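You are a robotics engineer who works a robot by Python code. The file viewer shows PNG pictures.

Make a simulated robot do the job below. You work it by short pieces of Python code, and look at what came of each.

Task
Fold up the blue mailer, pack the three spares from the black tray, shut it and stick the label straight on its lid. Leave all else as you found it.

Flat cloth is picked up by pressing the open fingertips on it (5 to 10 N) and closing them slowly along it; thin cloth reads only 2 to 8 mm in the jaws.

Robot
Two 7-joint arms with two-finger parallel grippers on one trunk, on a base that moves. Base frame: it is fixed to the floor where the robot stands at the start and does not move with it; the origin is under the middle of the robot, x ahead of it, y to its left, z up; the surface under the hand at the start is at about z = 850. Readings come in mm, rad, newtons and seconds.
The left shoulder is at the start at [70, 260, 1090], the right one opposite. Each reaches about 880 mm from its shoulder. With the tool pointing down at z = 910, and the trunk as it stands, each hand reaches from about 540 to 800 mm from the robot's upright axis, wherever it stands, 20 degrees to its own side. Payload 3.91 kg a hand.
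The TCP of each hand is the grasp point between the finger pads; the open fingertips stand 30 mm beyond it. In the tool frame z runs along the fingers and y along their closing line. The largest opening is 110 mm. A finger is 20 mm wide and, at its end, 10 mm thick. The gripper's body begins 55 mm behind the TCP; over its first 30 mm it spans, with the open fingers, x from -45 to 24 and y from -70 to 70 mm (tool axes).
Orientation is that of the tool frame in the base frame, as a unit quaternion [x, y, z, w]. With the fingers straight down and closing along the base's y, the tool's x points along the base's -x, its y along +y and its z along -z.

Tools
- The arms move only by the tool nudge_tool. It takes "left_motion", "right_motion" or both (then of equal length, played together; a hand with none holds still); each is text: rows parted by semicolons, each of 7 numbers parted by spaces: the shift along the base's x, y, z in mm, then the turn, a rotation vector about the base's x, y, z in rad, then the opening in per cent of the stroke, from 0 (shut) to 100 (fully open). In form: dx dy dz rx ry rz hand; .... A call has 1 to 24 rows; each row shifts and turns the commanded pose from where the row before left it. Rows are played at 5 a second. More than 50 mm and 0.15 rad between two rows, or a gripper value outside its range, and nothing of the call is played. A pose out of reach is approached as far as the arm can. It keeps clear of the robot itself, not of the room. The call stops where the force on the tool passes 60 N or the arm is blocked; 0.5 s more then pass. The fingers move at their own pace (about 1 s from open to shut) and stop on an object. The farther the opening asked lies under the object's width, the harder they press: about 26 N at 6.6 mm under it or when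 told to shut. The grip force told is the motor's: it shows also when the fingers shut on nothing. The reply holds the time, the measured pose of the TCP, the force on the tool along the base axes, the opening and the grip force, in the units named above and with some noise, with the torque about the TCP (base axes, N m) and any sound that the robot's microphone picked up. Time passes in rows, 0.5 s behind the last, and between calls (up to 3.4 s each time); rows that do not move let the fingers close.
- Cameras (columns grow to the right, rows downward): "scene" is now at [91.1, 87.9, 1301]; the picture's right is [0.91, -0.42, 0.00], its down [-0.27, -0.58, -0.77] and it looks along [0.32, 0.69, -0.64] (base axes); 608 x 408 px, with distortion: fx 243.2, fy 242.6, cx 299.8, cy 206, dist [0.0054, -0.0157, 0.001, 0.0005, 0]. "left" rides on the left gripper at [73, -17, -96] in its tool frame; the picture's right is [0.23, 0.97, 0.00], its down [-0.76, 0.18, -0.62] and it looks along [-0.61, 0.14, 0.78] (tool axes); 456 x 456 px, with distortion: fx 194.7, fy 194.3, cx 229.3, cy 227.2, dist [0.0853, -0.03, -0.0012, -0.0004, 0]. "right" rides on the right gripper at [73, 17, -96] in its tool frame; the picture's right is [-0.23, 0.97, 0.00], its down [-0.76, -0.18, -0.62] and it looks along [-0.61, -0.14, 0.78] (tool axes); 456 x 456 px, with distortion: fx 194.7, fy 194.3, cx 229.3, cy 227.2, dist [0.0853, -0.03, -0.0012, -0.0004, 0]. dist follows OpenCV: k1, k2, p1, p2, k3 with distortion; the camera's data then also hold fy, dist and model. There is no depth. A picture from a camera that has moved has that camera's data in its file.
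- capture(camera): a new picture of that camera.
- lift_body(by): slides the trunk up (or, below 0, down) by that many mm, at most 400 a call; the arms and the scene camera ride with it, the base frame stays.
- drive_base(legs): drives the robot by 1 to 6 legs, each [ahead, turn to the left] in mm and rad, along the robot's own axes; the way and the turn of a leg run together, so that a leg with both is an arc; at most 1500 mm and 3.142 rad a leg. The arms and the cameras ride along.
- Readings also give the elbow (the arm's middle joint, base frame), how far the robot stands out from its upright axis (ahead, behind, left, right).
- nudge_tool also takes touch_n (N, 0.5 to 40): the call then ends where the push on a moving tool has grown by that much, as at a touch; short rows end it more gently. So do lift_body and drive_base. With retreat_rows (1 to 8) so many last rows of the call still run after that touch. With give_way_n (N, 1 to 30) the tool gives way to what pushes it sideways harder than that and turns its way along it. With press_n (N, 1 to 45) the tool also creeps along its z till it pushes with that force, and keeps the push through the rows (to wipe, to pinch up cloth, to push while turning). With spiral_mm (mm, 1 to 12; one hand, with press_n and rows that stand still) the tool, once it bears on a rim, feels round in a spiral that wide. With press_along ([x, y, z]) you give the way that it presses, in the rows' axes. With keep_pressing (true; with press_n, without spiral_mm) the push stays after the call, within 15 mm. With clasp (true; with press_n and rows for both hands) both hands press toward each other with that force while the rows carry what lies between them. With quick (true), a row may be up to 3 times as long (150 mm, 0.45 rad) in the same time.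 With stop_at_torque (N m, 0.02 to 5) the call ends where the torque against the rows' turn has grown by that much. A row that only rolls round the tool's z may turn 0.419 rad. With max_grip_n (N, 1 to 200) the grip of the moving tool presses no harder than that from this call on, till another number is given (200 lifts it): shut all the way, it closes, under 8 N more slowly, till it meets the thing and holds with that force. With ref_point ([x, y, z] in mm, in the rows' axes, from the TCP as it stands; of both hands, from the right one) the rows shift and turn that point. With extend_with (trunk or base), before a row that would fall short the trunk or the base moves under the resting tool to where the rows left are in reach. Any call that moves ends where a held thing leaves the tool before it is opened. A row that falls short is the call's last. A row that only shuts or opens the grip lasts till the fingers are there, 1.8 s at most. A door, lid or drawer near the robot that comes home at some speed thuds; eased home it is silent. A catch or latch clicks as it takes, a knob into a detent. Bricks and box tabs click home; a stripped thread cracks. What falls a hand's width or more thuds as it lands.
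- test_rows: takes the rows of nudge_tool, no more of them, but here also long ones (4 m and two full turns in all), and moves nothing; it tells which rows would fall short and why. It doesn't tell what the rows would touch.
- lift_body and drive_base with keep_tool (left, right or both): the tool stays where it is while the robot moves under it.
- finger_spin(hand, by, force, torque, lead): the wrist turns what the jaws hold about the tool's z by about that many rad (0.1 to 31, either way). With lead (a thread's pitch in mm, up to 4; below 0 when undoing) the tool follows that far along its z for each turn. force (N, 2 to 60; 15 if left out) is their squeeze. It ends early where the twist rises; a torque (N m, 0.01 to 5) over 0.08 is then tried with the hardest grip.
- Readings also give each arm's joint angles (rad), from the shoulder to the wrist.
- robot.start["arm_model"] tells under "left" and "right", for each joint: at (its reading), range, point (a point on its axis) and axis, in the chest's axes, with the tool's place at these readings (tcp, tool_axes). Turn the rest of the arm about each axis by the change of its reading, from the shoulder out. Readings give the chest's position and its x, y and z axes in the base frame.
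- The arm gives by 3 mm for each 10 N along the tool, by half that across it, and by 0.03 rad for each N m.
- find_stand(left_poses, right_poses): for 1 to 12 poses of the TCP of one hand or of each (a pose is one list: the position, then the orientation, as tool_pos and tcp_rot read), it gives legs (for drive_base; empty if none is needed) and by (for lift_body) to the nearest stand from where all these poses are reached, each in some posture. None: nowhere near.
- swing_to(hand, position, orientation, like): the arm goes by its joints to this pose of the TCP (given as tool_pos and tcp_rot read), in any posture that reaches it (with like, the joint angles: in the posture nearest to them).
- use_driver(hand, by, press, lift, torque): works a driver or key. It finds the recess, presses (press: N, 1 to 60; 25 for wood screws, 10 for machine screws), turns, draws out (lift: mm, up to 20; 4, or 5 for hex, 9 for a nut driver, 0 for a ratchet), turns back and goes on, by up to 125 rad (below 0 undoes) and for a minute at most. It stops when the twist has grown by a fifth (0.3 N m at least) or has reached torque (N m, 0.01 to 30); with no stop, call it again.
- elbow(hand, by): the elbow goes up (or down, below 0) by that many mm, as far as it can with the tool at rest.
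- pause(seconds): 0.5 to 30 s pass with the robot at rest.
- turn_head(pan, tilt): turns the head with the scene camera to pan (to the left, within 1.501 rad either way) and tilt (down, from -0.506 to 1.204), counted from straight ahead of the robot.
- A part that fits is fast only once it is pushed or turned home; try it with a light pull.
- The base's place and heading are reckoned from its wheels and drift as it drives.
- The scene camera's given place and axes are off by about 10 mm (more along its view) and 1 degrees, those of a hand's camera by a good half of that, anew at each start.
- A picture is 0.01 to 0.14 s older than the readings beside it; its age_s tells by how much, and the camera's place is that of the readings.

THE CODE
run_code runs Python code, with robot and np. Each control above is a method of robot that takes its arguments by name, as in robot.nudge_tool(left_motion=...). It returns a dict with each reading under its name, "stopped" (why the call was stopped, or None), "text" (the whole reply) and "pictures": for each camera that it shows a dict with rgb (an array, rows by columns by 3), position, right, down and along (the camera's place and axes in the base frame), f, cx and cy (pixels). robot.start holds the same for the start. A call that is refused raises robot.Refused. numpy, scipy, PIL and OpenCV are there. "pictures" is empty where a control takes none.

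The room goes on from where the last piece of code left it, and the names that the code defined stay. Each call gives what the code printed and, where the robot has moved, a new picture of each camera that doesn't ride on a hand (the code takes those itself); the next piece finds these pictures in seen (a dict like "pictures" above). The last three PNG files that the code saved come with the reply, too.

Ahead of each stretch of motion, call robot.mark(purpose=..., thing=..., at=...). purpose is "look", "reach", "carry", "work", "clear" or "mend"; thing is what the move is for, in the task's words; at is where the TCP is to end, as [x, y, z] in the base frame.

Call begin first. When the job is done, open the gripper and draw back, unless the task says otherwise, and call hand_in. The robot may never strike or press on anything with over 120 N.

Request:
begin()

```text
The code runs in /workdir/runs/start0.
time_s: 0.0
left_tool_pos: [439.5, 454.0, 1009.7]
left_tcp_rot: [0.0, 1.0, -0.001, 0.001]
left_contact_force: [0.5, -0.1, 0.9]
left_moment: [0.0, -0.04, 0.02]
left_opening: 109.9
left_finger_force: 0.1
left_joint angles: [-0.421, 2.337, 0.401, 1.934, -1.157, 0.581, 2.379]
left_elbow: [204.5, 526.3, 1326.0]
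right_tool_pos: [525.1, 50.0, 1034.6]
right_tcp_rot: [0.0, 1.0, -0.001, 0.0]
right_contact_force: [0.2, -0.8, 0.4]
right_moment: [0.01, -0.02, 0.0]
right_opening: 110.0
right_finger_force: 0.1
right_joint angles: [2.407, -0.267, -2.321, 1.349, -0.696, 0.981, -2.958]
right_elbow: [325.9, -138.0, 1339.8]
trunk travel left (down, up): [-600.0, 340.0]
robot x, y, heading: [3.0, -0.4, 0.002]
stands out: [573.0, 284.0, 608.0, 330.0]
chest position: [-0.1, -0.0, 1089.4]
chest axes: [[1.0, 0.0, -0.0002], [0.0, 1.0, -0.0003], [0.0002, 0.0003, 1.0]]
head pan, tilt: [1.134, 0.696]
at 0 s; pictures: scene
```

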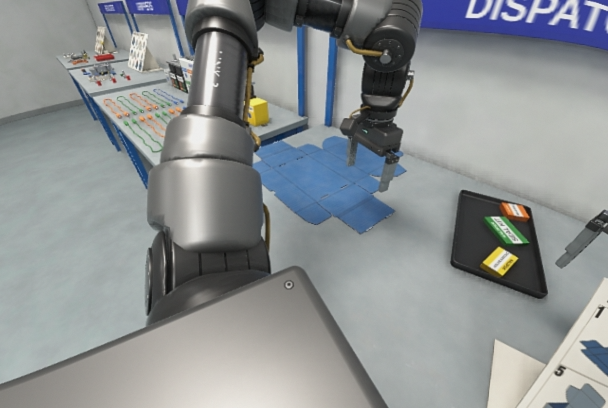

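```python
import numpy as np, cv2, json
from PIL import Image
print({k:(v if k not in('pictures','arm_model') else '...') for k,v in robot.start.items()})
print(robot.start['arm_model'])
def save(p,name,s=2):
    im=Image.fromarray(p['rgb']); im=im.resize((im.width*s,im.height*s),Image.LANCZOS); im.save(name)
P={}
for c in ['scene','left','right']:
    r=robot.capture(camera=c)
    p=r['pictures'][c]; P[c]=p
    print(c,{k:v for k,v in p.items() if k!='rgb'})
    save(p,c+'.png')
```

```text
{'stopped': None, 'text': 'time_s: 0.0\nleft_tool_pos: [439.5, 454.0, 1009.7]\nleft_tcp_rot: [0.0, 1.0, -0.001, 0.001]\nleft_contact_force: [0.5, -0.1, 0.9]\nleft_moment: [0.0, -0.04, 0.02]\nleft_opening: 109.9\nleft_finger_force: 0.1\nleft_joint angles: [-0.421, 2.337, 0.401, 1.934, -1.157, 0.581, 2.379]\nleft_elbow: [204.5, 526.3, 1326.0]\nright_tool_pos: [525.1, 50.0, 1034.6]\nright_tcp_rot: [0.0, 1.0, -0.001, 0.0]\nright_contact_force: [0.2, -0.8, 0.4]\nright_moment: [0.01, -0.02, 0.0]\nright_opening: 110.0\nright_finger_force: 0.1\nright_joint angles: [2.407, -0.267, -2.321, 1.349, -0.696, 0.981, -2.958]\nright_elbow: [325.9, -138.0, 1339.8]\ntrunk travel left (down, up): [-600.0, 340.0]\nrobot x, y, heading: [3.0, -0.4, 0.002]\nstands out: [573.0, 284.0, 608.0, 330.0]\nchest position: [-0.1, -0.0, 1089.4]\nchest axes: [[1.0, 0.0, -0.0002], [0.0, 1.0, -0.0003], [0.0002, 0.0003, 1.0]]\nhead pan, tilt: [1.134, 0.696]', 'time_s': 0.0, 'left_tool_pos': [439.5, 454.0, 1009.7], 'left_tcp_rot': [0.0, 1.0, -0.001, 0.001], 'left_contact_force': [0.5, -0.1, 0.9], 'left_moment': [0.0, -0.04, 0.02], 'left_opening': 109.9, 'left_finger_force': 0.1, 'left_joint angles': [-0.421, 2.337, 0.401, 1.934, -1.157, 0.581, 2.379], 'left_elbow': [204.5, 526.3, 1326.0], 'right_tool_pos': [525.1, 50.0,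 1034.6], 'right_tcp_rot': [0.0, 1.0, -0.001, 0.0], 'right_contact_force': [0.2, -0.8, 0.4], 'right_moment': [0.01, -0.02, 0.0], 'right_opening': 110.0, 'right_finger_force': 0.1, 'right_joint angles': [2.407, -0.267, -2.321, 1.349, -0.696, 0.981, -2.958], 'right_elbow': [325.9, -138.0, 1339.8], 'trunk travel left (down, up)': [-600.0, 340.0], 'robot x, y, heading': [3.0, -0.4, 0.002], 'stands out': [573.0, 284.0, 608.0, 330.0], 'chest position': [-0.1, -0.0, 1089.4], 'chest axes': [[1.0, 0.0, -0.0002], [0.0, 1.0, -0.0003], [0.0002, 0.0003, 1.0]], 'head pan, tilt': [1.134, 0.696], 'pictures': '...', 'arm_model': '...'}
{'left': {'at': [-0.42045, 2.33647, 0.40195, 1.93452, -1.15768, 0.58137, 2.37941], 'range': [[-1.15192, 2.96706], [-0.40143, 2.56563], [-2.56563, 2.56563], [0.03491, 2.51327], [-1.46608, 1.46608], [-2.00713, 2.00713], [-3.00197, 3.00197]], 'point': [[69.8, 187.5, 0.1], [69.8, 259.9, 0.1], [101.9, 341.7, 72.0], [206.4, 524.2, 236.0], [409.0, 423.8, 175.1], [439.8, 453.3, 110.4], [439.8, 453.3, 55.4]], 'axis': [[0.0, -1.0, -0.0003], [0.913, 0.0001, -0.408], [-0.2827, -0.7208, -0.6329], [0.0864, 0.638, -0.7652], [-0.6041, -0.5772, -0.5495], [-0.6909, 0.723, 0.0001], [-0.0002, -0.0004, 1.0]], 'slides': [False, False, False, False, False, False, False], 'tcp': [439.8, 453.3, -79.6], 'tool_axes': [[-1.0, -0.0005, -0.0002], [-0.0005, 1.0, 0.0004], [0.0002, 0.0004, -1.0]]}, 'right': {'at': [2.40751, -0.26686, -2.32129, 1.34966, -0.69586, 0.98018, -2.95833], 'range': [[-1.15192, 2.96706], [-0.40143, 2.56563], [-2.56563, 2.56563], [0.03491, 2.51327], [-1.46608, 1.46608], [-2.00713, 2.00713], [-3.00197, 3.00197]], 'point': [[69.8, -188.1, 0.0], [69.8, -260.4, 0.0], [143.2, -230.5, 81.3], [326.0, -138.8, 252.5], [461.3, 37.5, 178.9], [524.6, 49.2, 135.7], [524.6, 49.2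, 80.7]], 'axis': [[0.0, -1.0, -0.0003], [0.7426, 0.0002, -0.6698], [0.6461, 0.2635, 0.7163], [-0.6635, 0.6578, 0.3565], [0.5476, 0.1023, 0.8305], [-0.1824, 0.9832, -0.0008], [0.0, -0.0008, -1.0]], 'slides': [False, False, False, False, False, False, False], 'tcp': [524.6, 49.1, -54.3], 'tool_axes': [[-1.0, -0.0001, 0.0], [-0.0001, 1.0, -0.0008], [0.0, -0.0008, -1.0]]}}
scene {'position': array([  91.1,   87.9, 1301. ]), 'right': array([ 0.906 , -0.4232,  0.    ]), 'down': array([-0.2718, -0.5818, -0.7665]), 'along': array([ 0.3244,  0.6945, -0.6422]), 'f': 243.2, 'cx': 299.8, 'cy': 206.0, 'fy': 242.6, 'dist': array([ 0.0054, -0.0157,  0.001 ,  0.0005,  0.    ]), 'model': 'radial', 'age_s': 0.043}
left {'position': array([ 367.4,  436. , 1105.4]), 'right': array([-2.282e-01,  9.736e-01,  3.000e-04]), 'down': array([0.762 , 0.1784, 0.6225]), 'along': array([ 0.606 ,  0.1422, -0.7826]), 'f': 194.7, 'cx': 229.3, 'cy': 227.2, 'fy': 194.3, 'dist': array([ 0.0853, -0.03  , -0.0012, -0.0004,  0.    ]), 'model': 'radial', 'age_s': 0.042}
right {'position': array([ 452.8,   68.4, 1129.5]), 'right': array([ 0.2264,  0.9741, -0.0025]), 'down': array([ 0.7614, -0.1754,  0.6241]), 'along': array([ 0.6074, -0.1432, -0.7814]), 'f': 194.7, 'cx': 229.3, 'cy': 227.2, 'fy': 194.3, 'dist': array([ 0.0853, -0.03  , -0.0012, -0.0004,  0.    ]), 'model': 'radial', 'age_s': 0.024}
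at 0 s; pictures: scene.png, left.png, right.png
```

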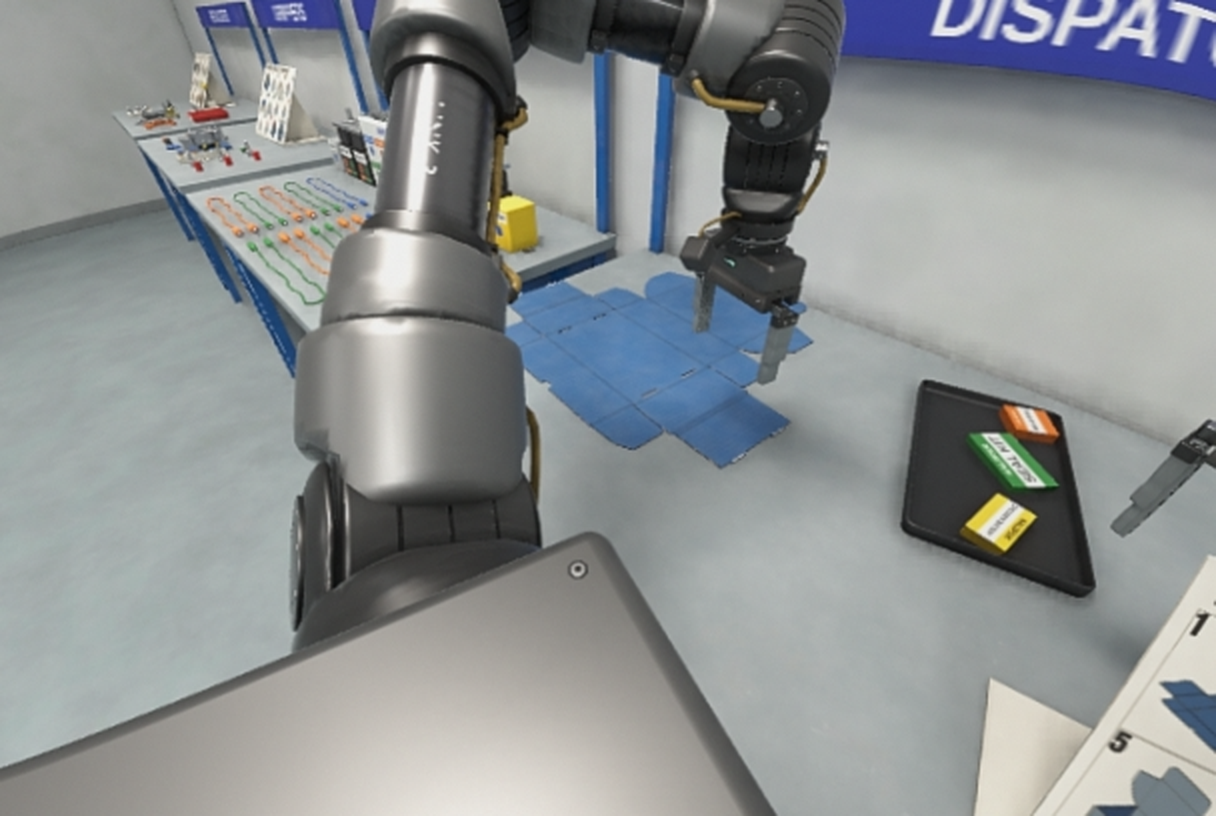

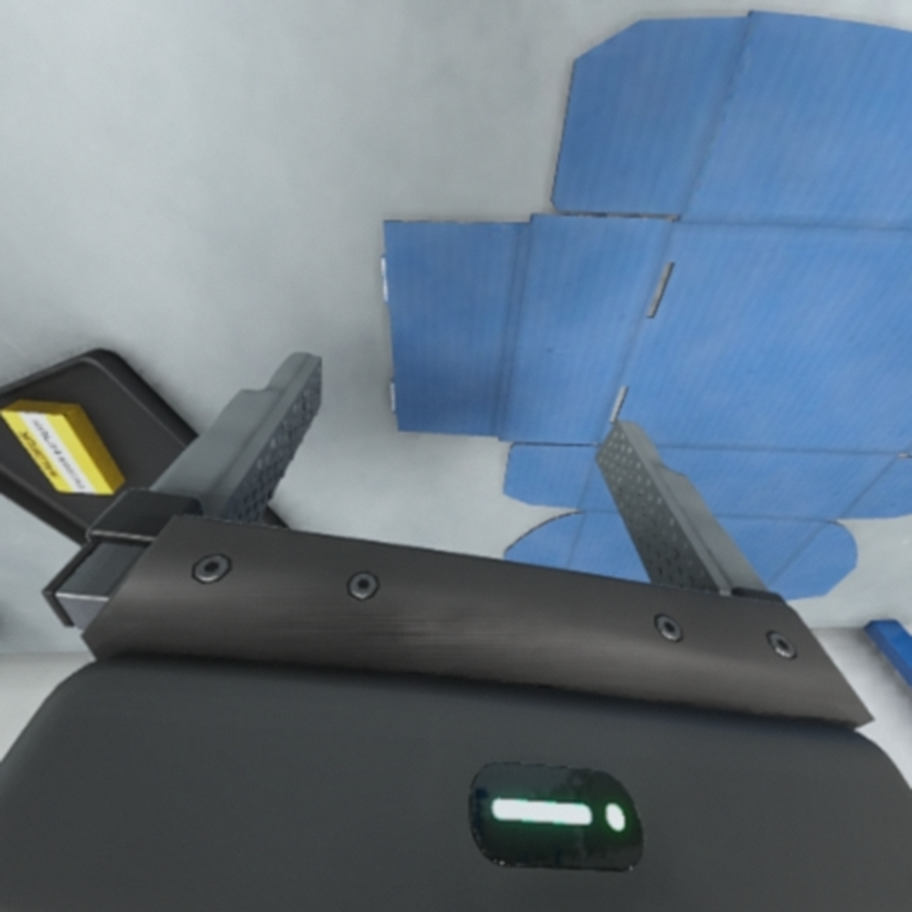

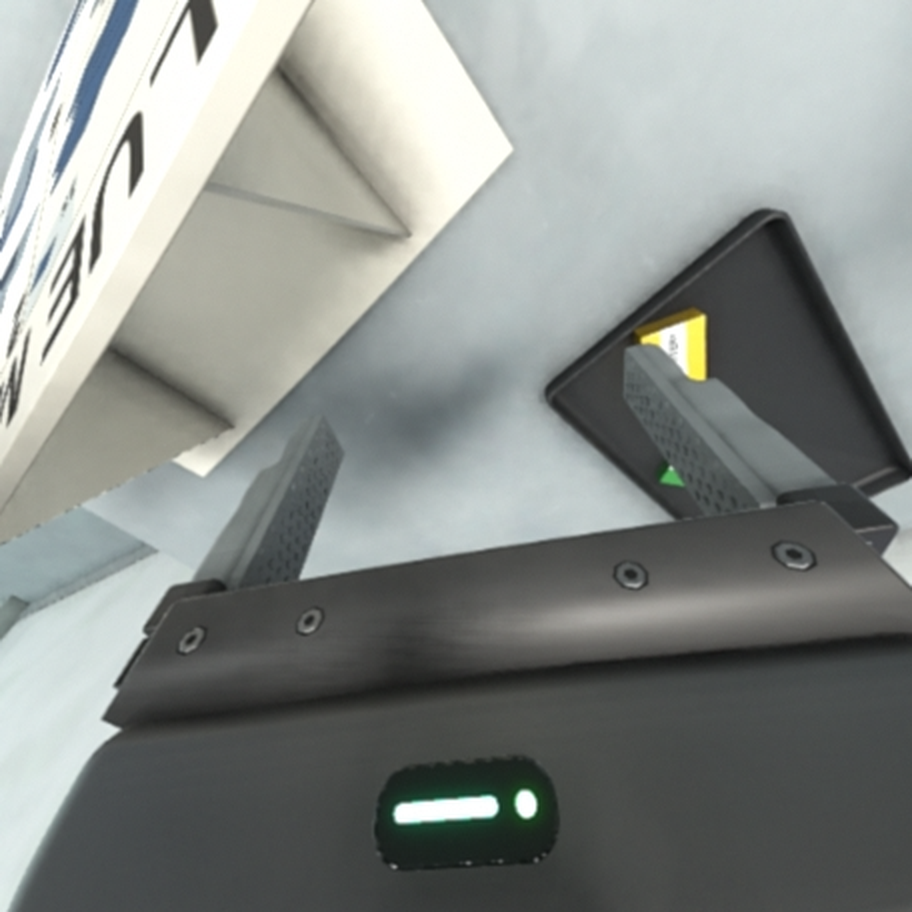

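```python
robot.mark(purpose="look", thing="folding instructions and label", at=[525,50,1035])
r=robot.turn_head(pan=-0.15, tilt=0.70)
print(r['text'])
p=robot.capture(camera='scene')['pictures']['scene']; P['scene2']=p
print({k:v for k,v in p.items() if k!='rgb'})
save(p,'scene.png',3)
```

```text
time_s: 1.9
left_tool_pos: [439.5, 454.0, 1009.7]
left_tcp_rot: [0.0, 1.0, -0.001, 0.001]
left_contact_force: [0.1, -1.0, 0.7]
left_moment: [-0.01, 0.02, -0.03]
left_opening: 109.9
left_finger_force: 0.0
left_joint angles: [-0.421, 2.337, 0.401, 1.934, -1.157, 0.581, 2.379]
left_elbow: [204.5, 526.3, 1326.0]
right_tool_pos: [525.1, 50.0, 1034.6]
right_tcp_rot: [0.0, 1.0, -0.001, 0.0]
right_contact_force: [-0.1, -0.1, 0.0]
right_moment: [0.02, 0.01, 0.01]
right_opening: 110.0
right_finger_force: 0.0
right_joint angles: [2.407, -0.267, -2.321, 1.349, -0.696, 0.981, -2.958]
right_elbow: [325.9, -138.0, 1339.8]
trunk travel left (down, up): [-600.0, 340.0]
robot x, y, heading: [3.0, -0.4, 0.002]
stands out: [573.0, 284.0, 608.0, 330.0]
chest position: [-0.1, -0.0, 1089.4]
chest axes: [[1.0, 0.0, -0.0002], [0.0, 1.0, -0.0002], [0.0002, 0.0002, 1.0]]
head pan, tilt: [-0.148, 0.7]
{'position': array([ 145.6,  -14. , 1300.7]), 'right': array([-1.479e-01, -9.890e-01,  3.000e-04]), 'down': array([-0.6377,  0.0952, -0.7644]), 'along': array([ 0.756 , -0.1132, -0.6447]), 'f': 243.2, 'cx': 299.8, 'cy': 206.0, 'fy': 242.6, 'dist': array([ 0.0054, -0.0157,  0.001 ,  0.0005,  0.    ]), 'model': 'radial', 'age_s': 0.04}
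at 2 s; pictures: scene, scene.png
```

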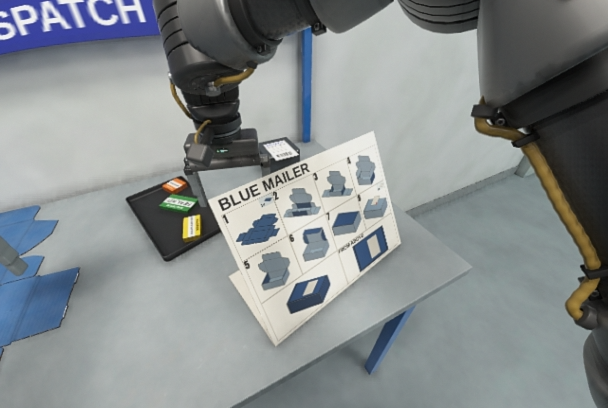

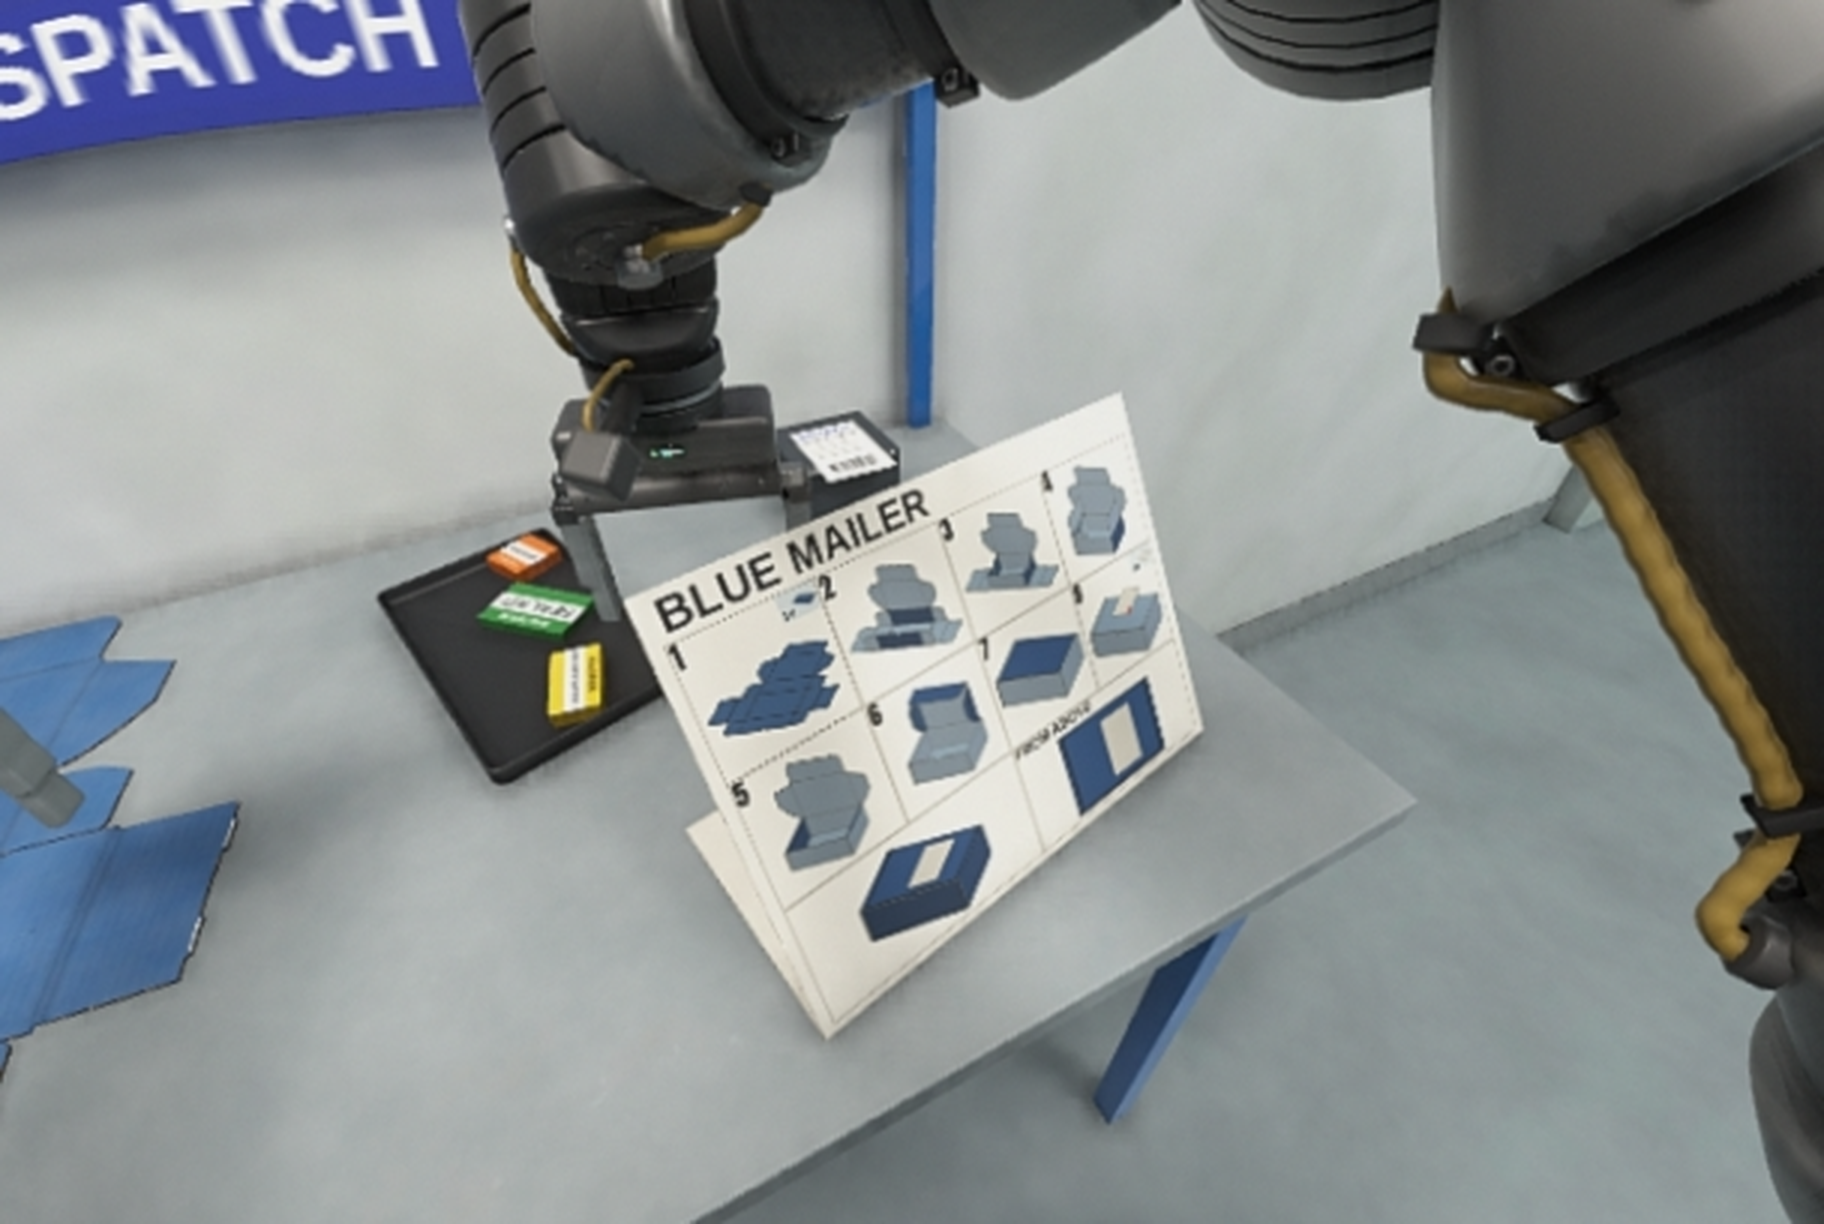

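```python
def stack(cam,n=8):
    ps=[robot.capture(camera=cam)['pictures'][cam] for _ in range(n)]
    p=dict(ps[-1]); p['rgb']=np.mean([q['rgb'].astype(np.float32) for q in ps],0).round().astype(np.uint8)
    return p
def KD(p):
    return np.array([[p['f'],0,p['cx']],[0,p['fy'],p['cy']],[0,0,1.]]),np.array(p['dist'],float)
def RR(p):
    R=np.array([p['right'],p['down'],p['along']],float)
    U,_,V=np.linalg.svd(R); return U@V
def proj(p,X):
    X=np.atleast_2d(np.array(X,float)); c=(X-p['position'])@RR(p).T
    x=c[:,0]/c[:,2]; y=c[:,1]/c[:,2]; k1,k2,p1,p2,k3=p['dist']; r2=x*x+y*y
    f=1+k1*r2+k2*r2*r2+k3*r2**3
    xd=x*f+2*p1*x*y+p2*(r2+2*x*x); yd=y*f+p1*(r2+2*y*y)+2*p2*x*y
    u=np.stack([p['f']*xd+p['cx'],p['fy']*yd+p['cy']],1)
    u[(c[:,2]<=1)|(r2>3.0)]=-1e4
    return u
def ray(p,uv):
    K,D=KD(p); n=cv2.undistortPointsIter(np.array(uv,float).reshape(-1,1,2),K,D,None,None,(cv2.TERM_CRITERIA_COUNT|cv2.TERM_CRITERIA_EPS,100,1e-9)).reshape(-1,2)
    d=np.c_[n,np.ones(len(n))]@RR(p); return d/np.linalg.norm(d,axis=1)[:,None]
def onz(p,uv,z=850):
    d=ray(p,uv); t=(z-p['position'][2])/d[:,2]; return p['position']+d*t[:,None]
def tri(obs):
    A=np.zeros((3,3)); b=np.zeros(3)
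    for p,uv in obs:
        d=ray(p,uv)[0]; M=np.eye(3)-np.outer(d,d); A+=M; b+=M@p['position']
    X=np.linalg.solve(A,b)
    return X,[float(np.linalg.norm(np.cross(X-p['position'],ray(p,uv)[0]))) for p,uv in obs]
def ortho(p,x0,x1,y0,y1,z=850,s=2,name=None,grid=50):
    xs=np.arange(x1,x0,-1/s); ys=np.arange(y1,y0,-1/s)
    XX,YY=np.meshgrid(xs,ys,indexing='ij')
    u=proj(p,np.stack([XX.ravel(),YY.ravel(),np.full(XX.size,z)],1)).astype(np.float32)
    im=cv2.remap(p['rgb'],u[:,0].reshape(XX.shape),u[:,1].reshape(XX.shape),cv2.INTER_CUBIC)
    if grid:
        ov=im.copy()
        for x in range(int(np.ceil(x0/grid)*grid),int(x1),grid):
            r=int((x1-x)*s); cv2.line(ov,(0,r),(im.shape[1],r),(255,255,0),1); cv2.putText(im,str(x),(2,r-2),0,0.45,(255,0,0),1); cv2.putText(ov,str(x),(2,r-2),0,0.45,(255,0,0),1)
        for y in range(int(np.ceil(y0/grid)*grid),int(y1),grid):
            c=int((y1-y)*s); cv2.line(ov,(c,0),(c,im.shape[0]),(255,255,0),1); cv2.putText(im,str(y),(c+2,12),0,0.45,(255,0,0),1); cv2.putText(ov,str(y),(c+2,12),0,0.45,(255,0,0),1)
        im=cv2.addWeighted(im,0.7,ov,0.3,0)
    if name: Image.fromarray(im).save(name)
    return im
def crop(p,u0,v0,u1,v1,s,name):
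    im=Image.fromarray(p['rgb'][v0:v1,u0:u1]); im.resize((im.width*s,im.height*s),Image.BICUBIC).save(name)
p=stack('scene',10); P['scene2']=p
src=np.float32([[625,597],[1120,392],[1203,730],[832,1036]])/3-1/3
dst=np.float32([[0,0],[1400,0],[1400,1100],[0,1100]])
H=cv2.getPerspectiveTransform(src,dst)
im=cv2.warpPerspective(p['rgb'],H,(1400,1100),flags=cv2.INTER_LANCZOS4)
Image.fromarray(im).save('sheet.png')
ortho(P['scene'],150,1000,-100,1000,s=1.2,name='o1.png')
ortho(P['scene2'],150,1100,-600,600,s=1.2,name='o2.png')
```

```text
at 2 s; pictures: sheet.png, o1.png, o2.png
```

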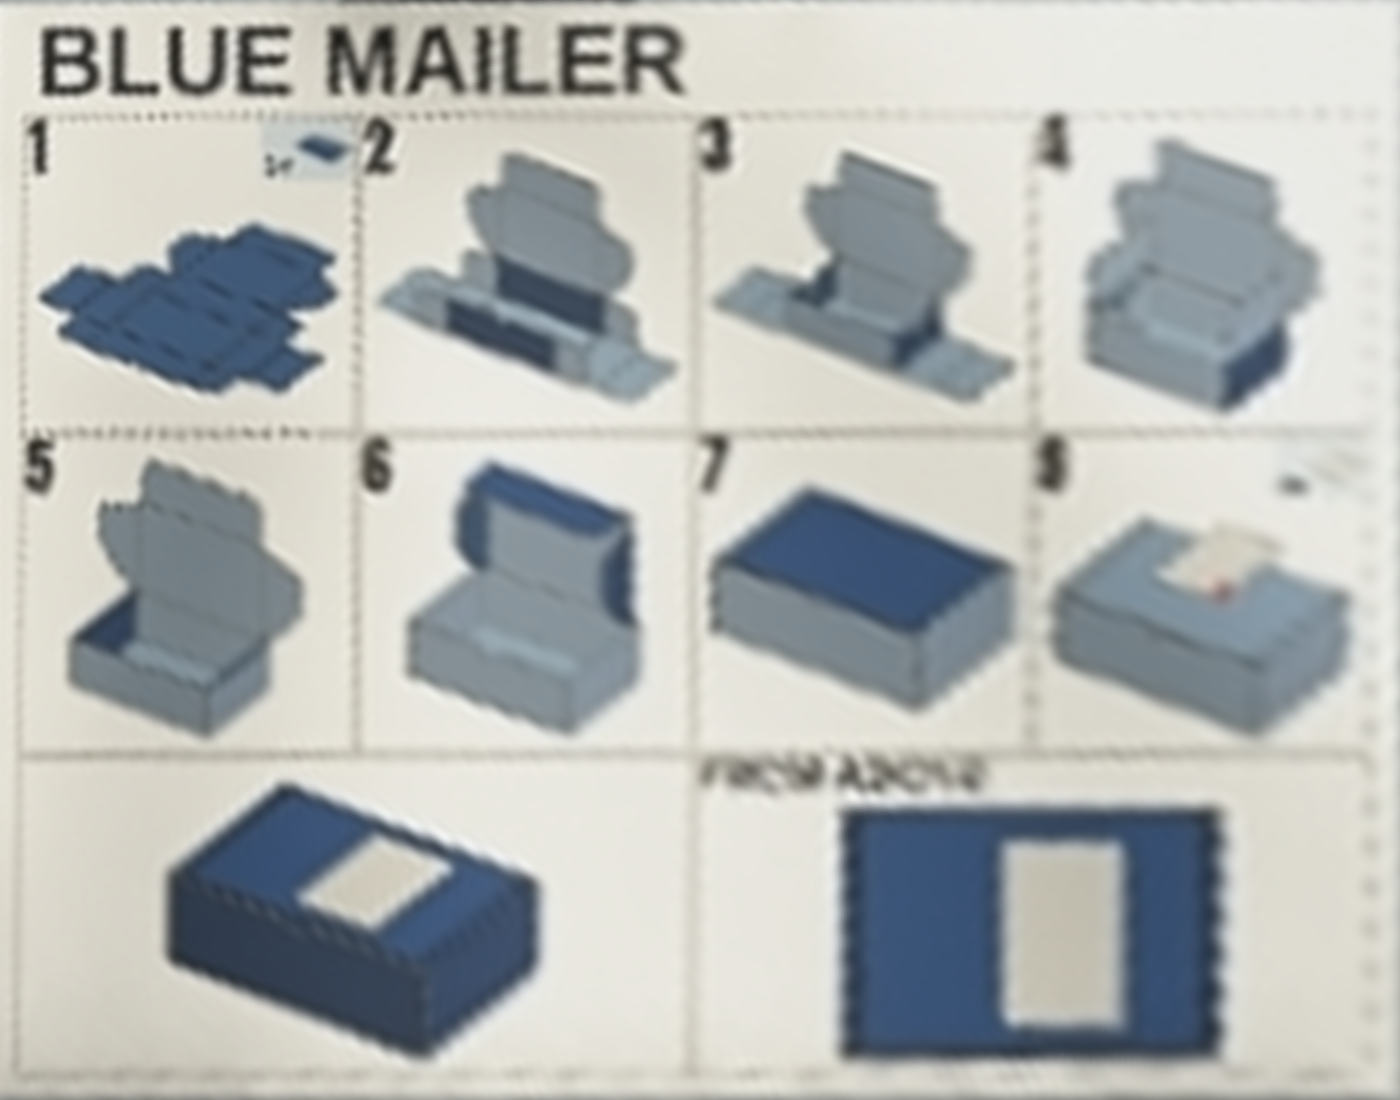

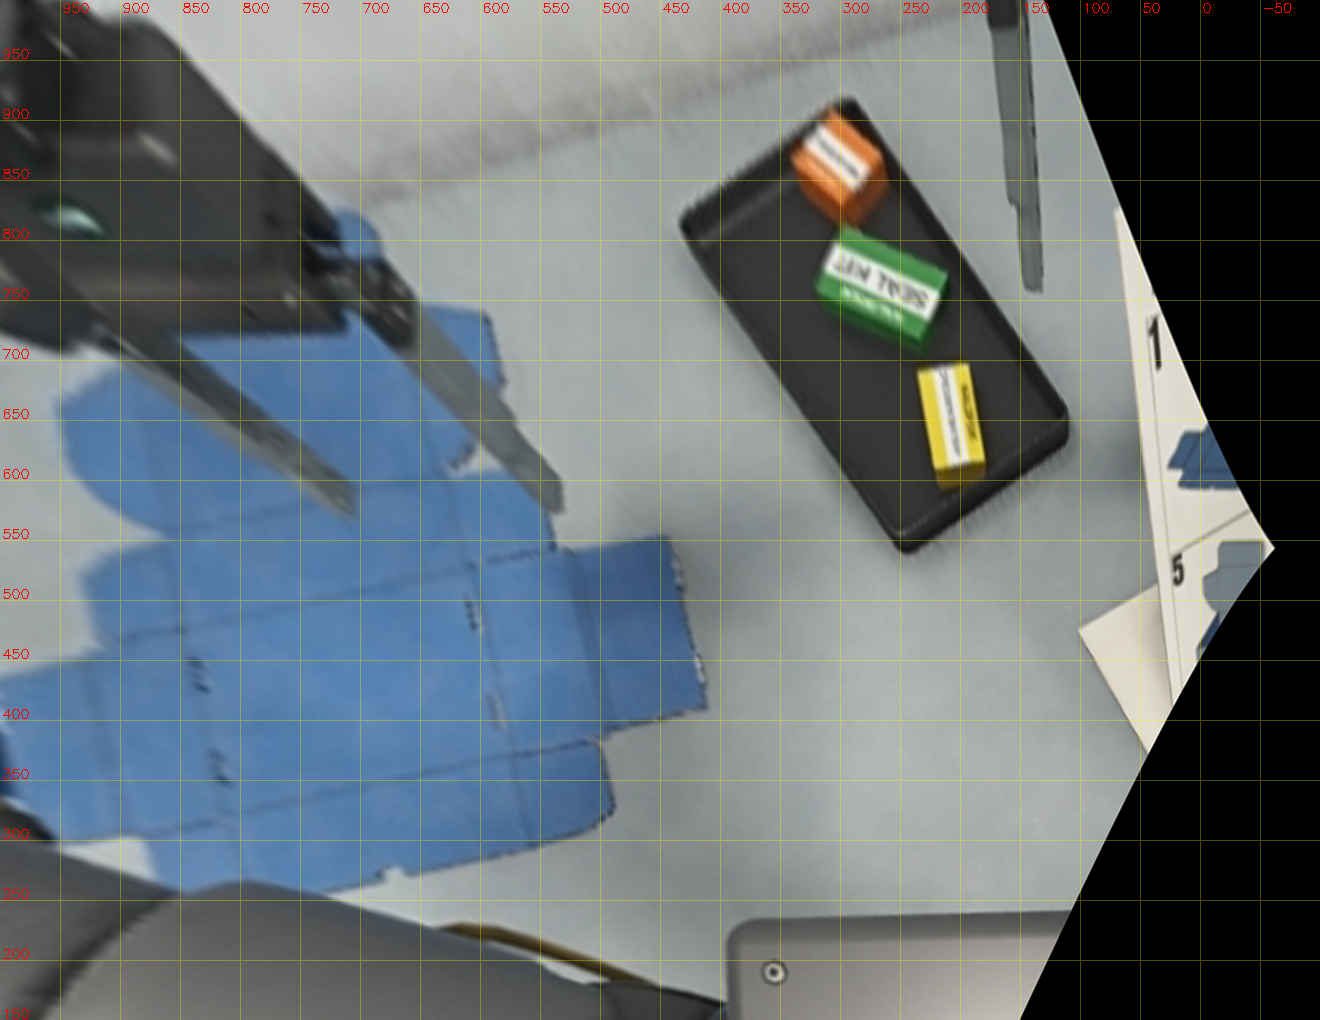

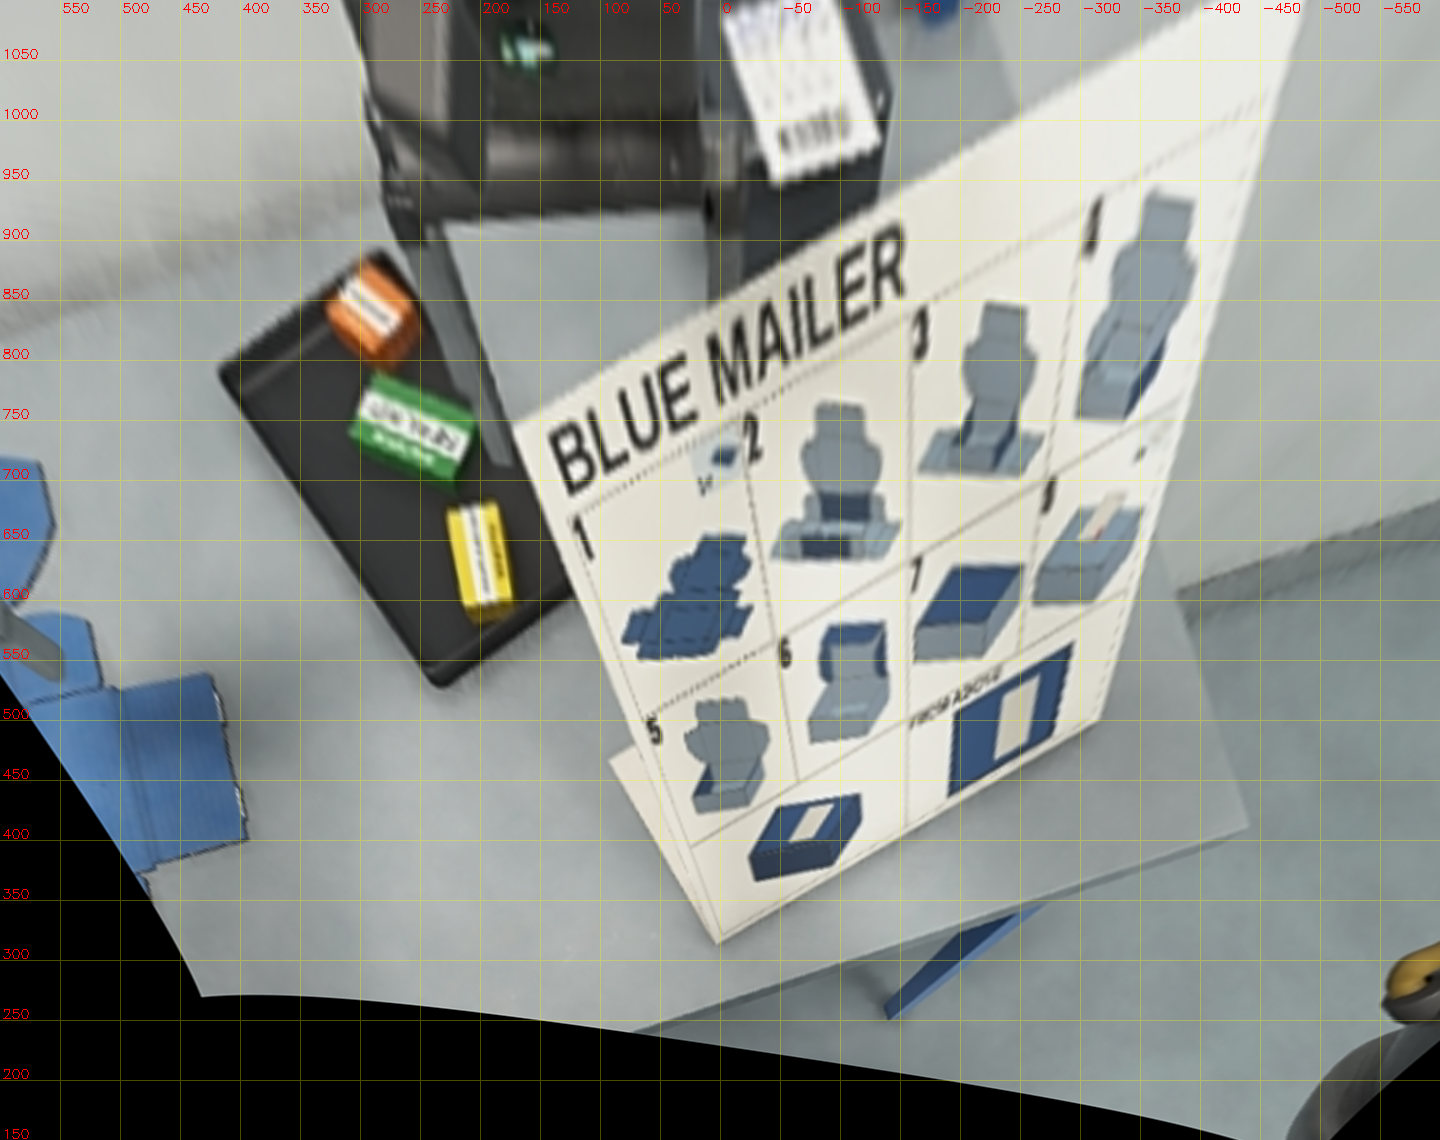

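```python
pl=stack('left',10); P['left']=pl
pr=stack('right',10); P['right']=pr
save(pl,'left.png',3)
ortho(pl,200,900,300,1000,s=1.8,name='o1.png')
crop(P['scene'],240,120,420,250,8,'c.png')
```

```text
at 2 s; pictures: left.png, o1.png, c.png
```

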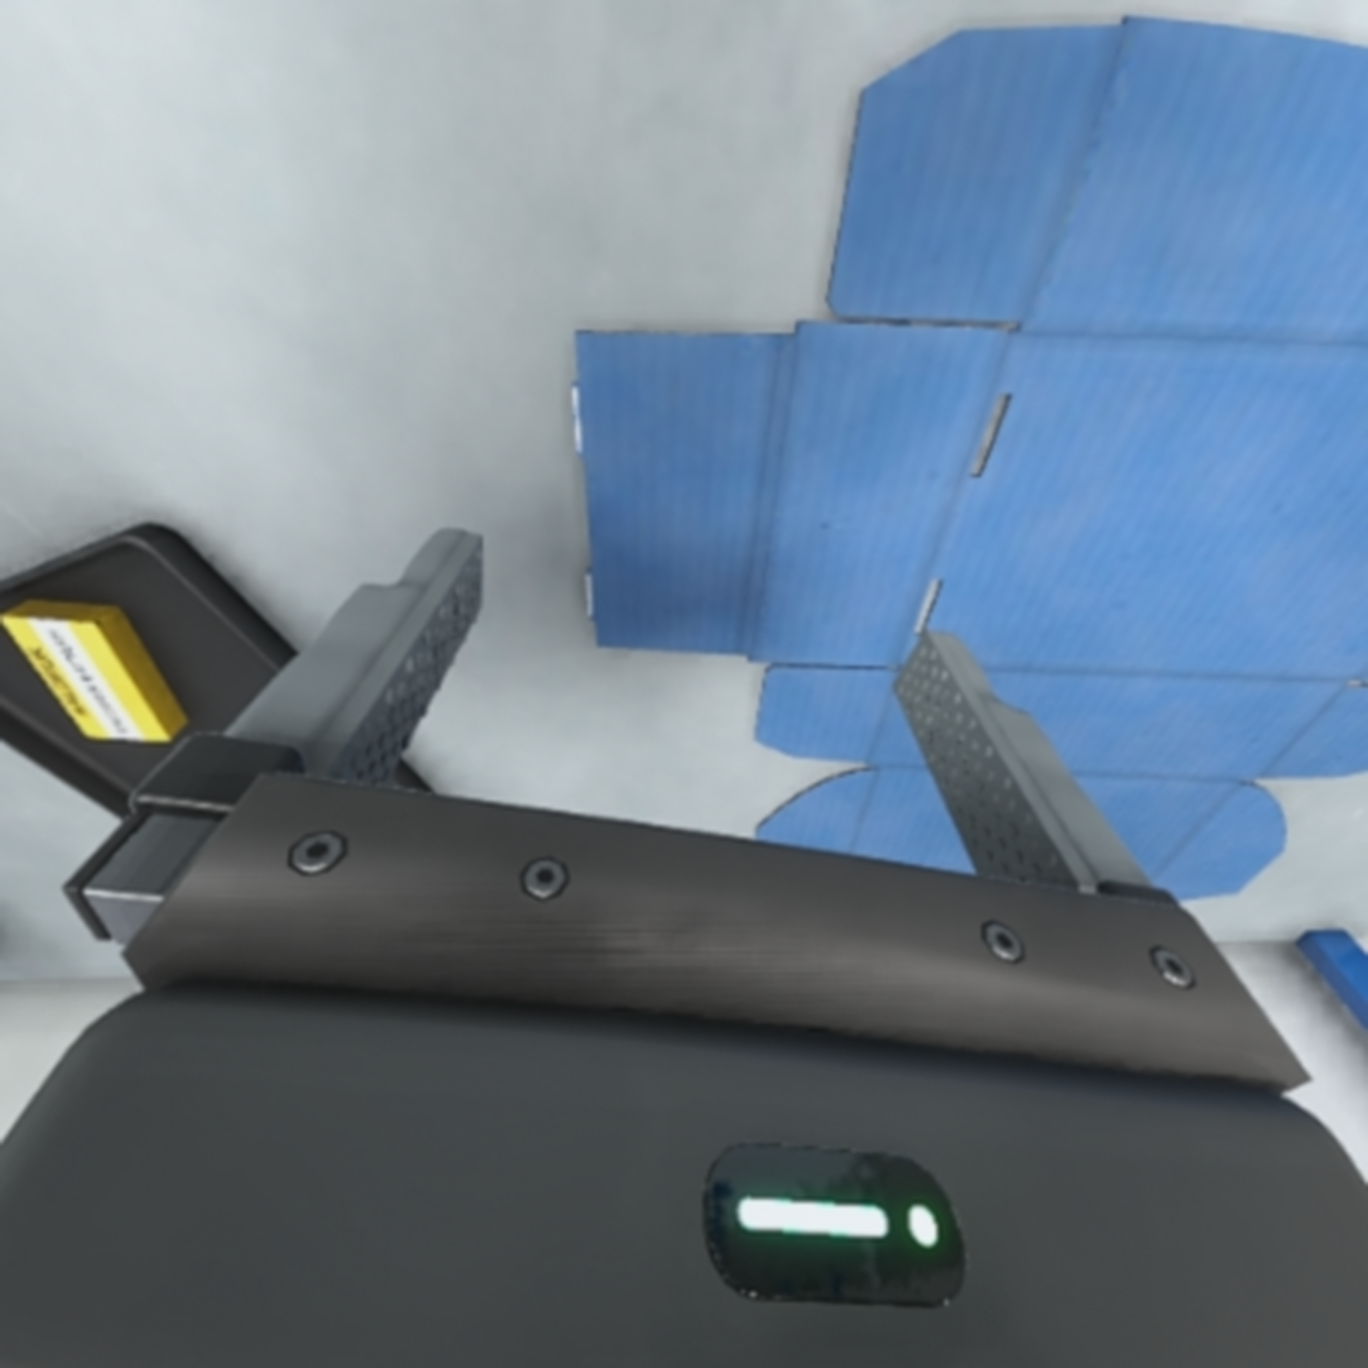

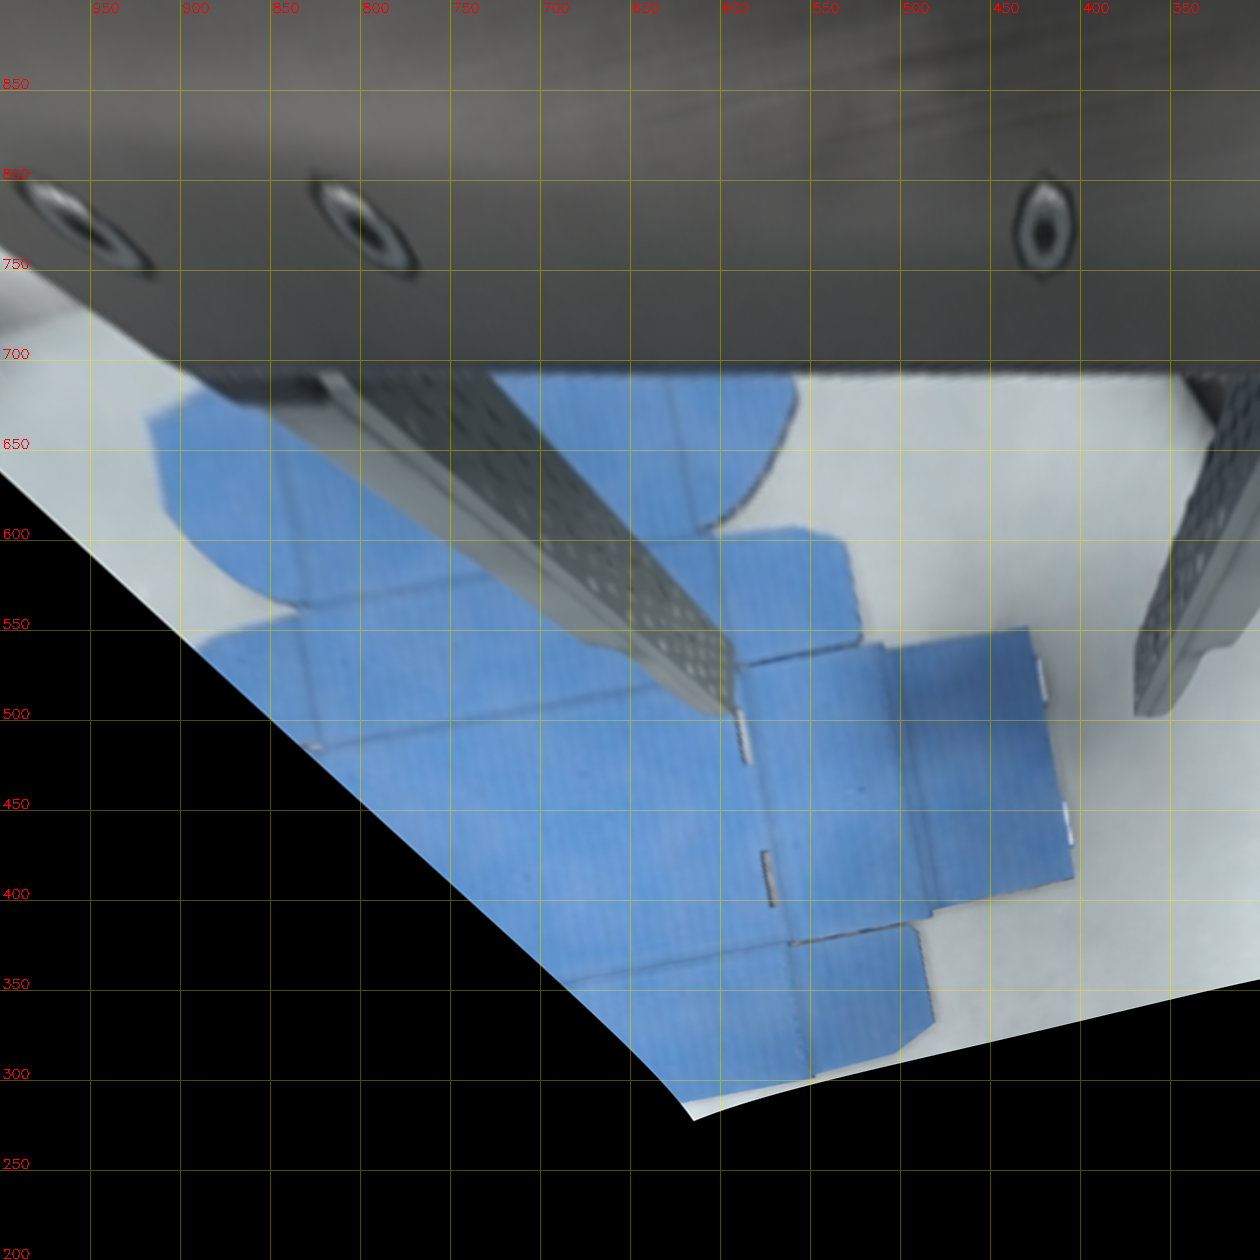

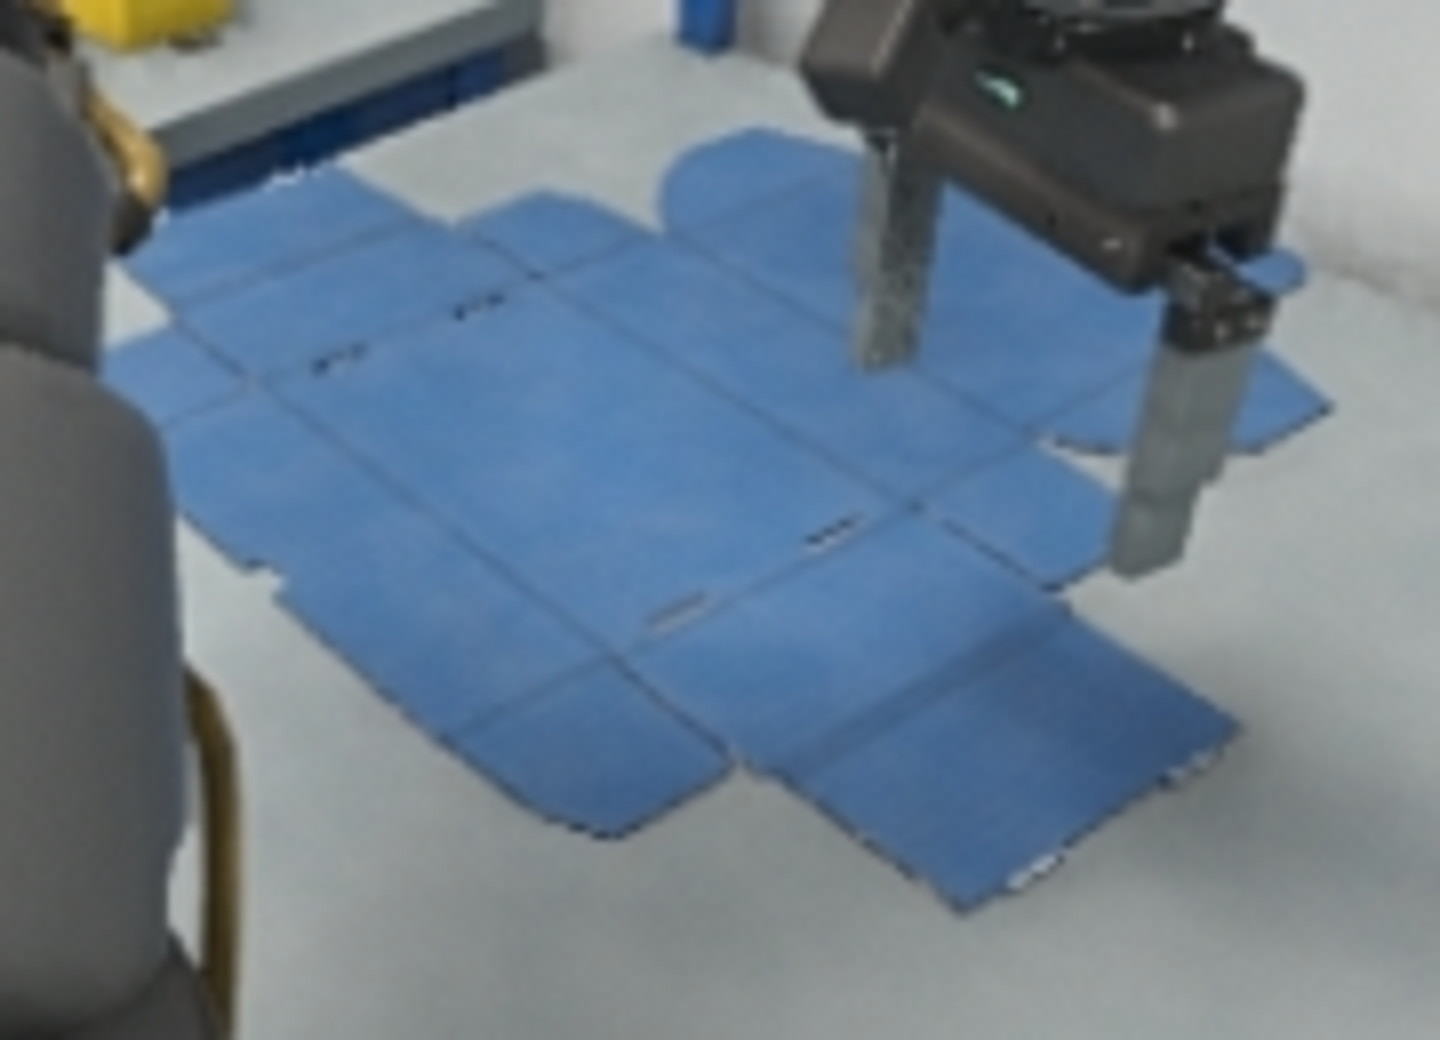

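```python
np.set_printoptions(precision=1,suppress=True,linewidth=160)
s1=P['scene']; s2=P['scene2']
print('table front edge',onz(s2,[[472,266],[231,407]]))
print('right leg foot',onz(s2,[[370,373]],0))
print('our back-left corner',onz(s1,[[324,124.5],[308,129]]))
for z in (850,880,900,930):
    print(z,'nb corner',onz(s1,[[308,117.5],[262,141],[148,170],[93,97]],z)[:,:2].ravel())
print('nb leg foot',onz(s1,[[147,187],[119,150]],0))
print('post',onz(s1,[[328,126]]),onz(s2,[[306,141]]))
# stand: top edge in right cam and scene2
def plane(p,uvs):
    d=ray(p,uvs); n=np.cross(d[0],d[1]); n/=np.linalg.norm(n); return n,n@p['position']
n1,c1=plane(pr,[[155,0],[0,252]])
for uv in ([208,199],[373,130.5]):
    d=ray(s2,uv)[0]; t=(c1-n1@s2['position'])/(n1@d); print('stand top',s2['position']+t*d)
print('stand base',onz(pr,[[256.5,75],[102,238]]),onz(s2,[[228.5,275.5],[277,345],[401,243]]))
print('tray corner R',onz(pr,[[387,105],[272,197]],865),'s2',onz(s2,[[166,259],[126,198]],865),'s1',onz(s1,[[451,263],[545,296],[461,190]],865),'L',onz(pl,[[49,174]],865))
crop(s1,40,0,340,200,5,'c.png')
crop(s2,240,120,320,180,12,'c2.png')
```

```text
table front edge [[ 412.7 -441.4  850. ]
 [ 240.    73.   850. ]]
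right leg foot [[ 450.8 -384.     0. ]]
our back-left corner [[ 684.4 1082.4  850. ]
 [ 590.1 1066.2  850. ]]
850 nb corner [ 656.3 1198.8  355.9 1034.3  -81.1  981.3 -418.  2122.6]
880 nb corner [ 618.7 1124.9  338.3  971.3  -69.6  921.8 -384.1 1987.3]
900 nb corner [ 593.6 1075.6  326.5  929.4  -62.   882.2 -361.6 1897.1]
930 nb corner [ 556.  1001.7  308.9  866.4  -50.5  822.8 -327.7 1761.7]
nb leg foot [[-410.4 2339.     0. ]
 [-718.6 3299.4    0. ]]
post [[ 692.5 1058.   850. ]] [[1091.6 -182.   850. ]]
stand top [ 434.3   75.5 1084.2]
stand top [ 607.2 -237.4 1094.4]
stand base [[ 467.4   95.1  850. ]
 [ 642.1 -220.5  850. ]] [[ 467.6   92.4  850. ]
 [ 314.3    0.2  850. ]
 [ 499.5 -315.9  850. ]]
tray corner R [[528.  230.9 865. ]
 [615.2  97.4 865. ]] s2 [[520.5 228.6 865. ]
 [767.1 402.6 865. ]] s1 [[528.  244.5 865. ]
 [629.6 108.5 865. ]
 [786.3 421.7 865. ]] L [[522.5 242.3 865. ]]
at 2 s; pictures: c.png, c2.png
```

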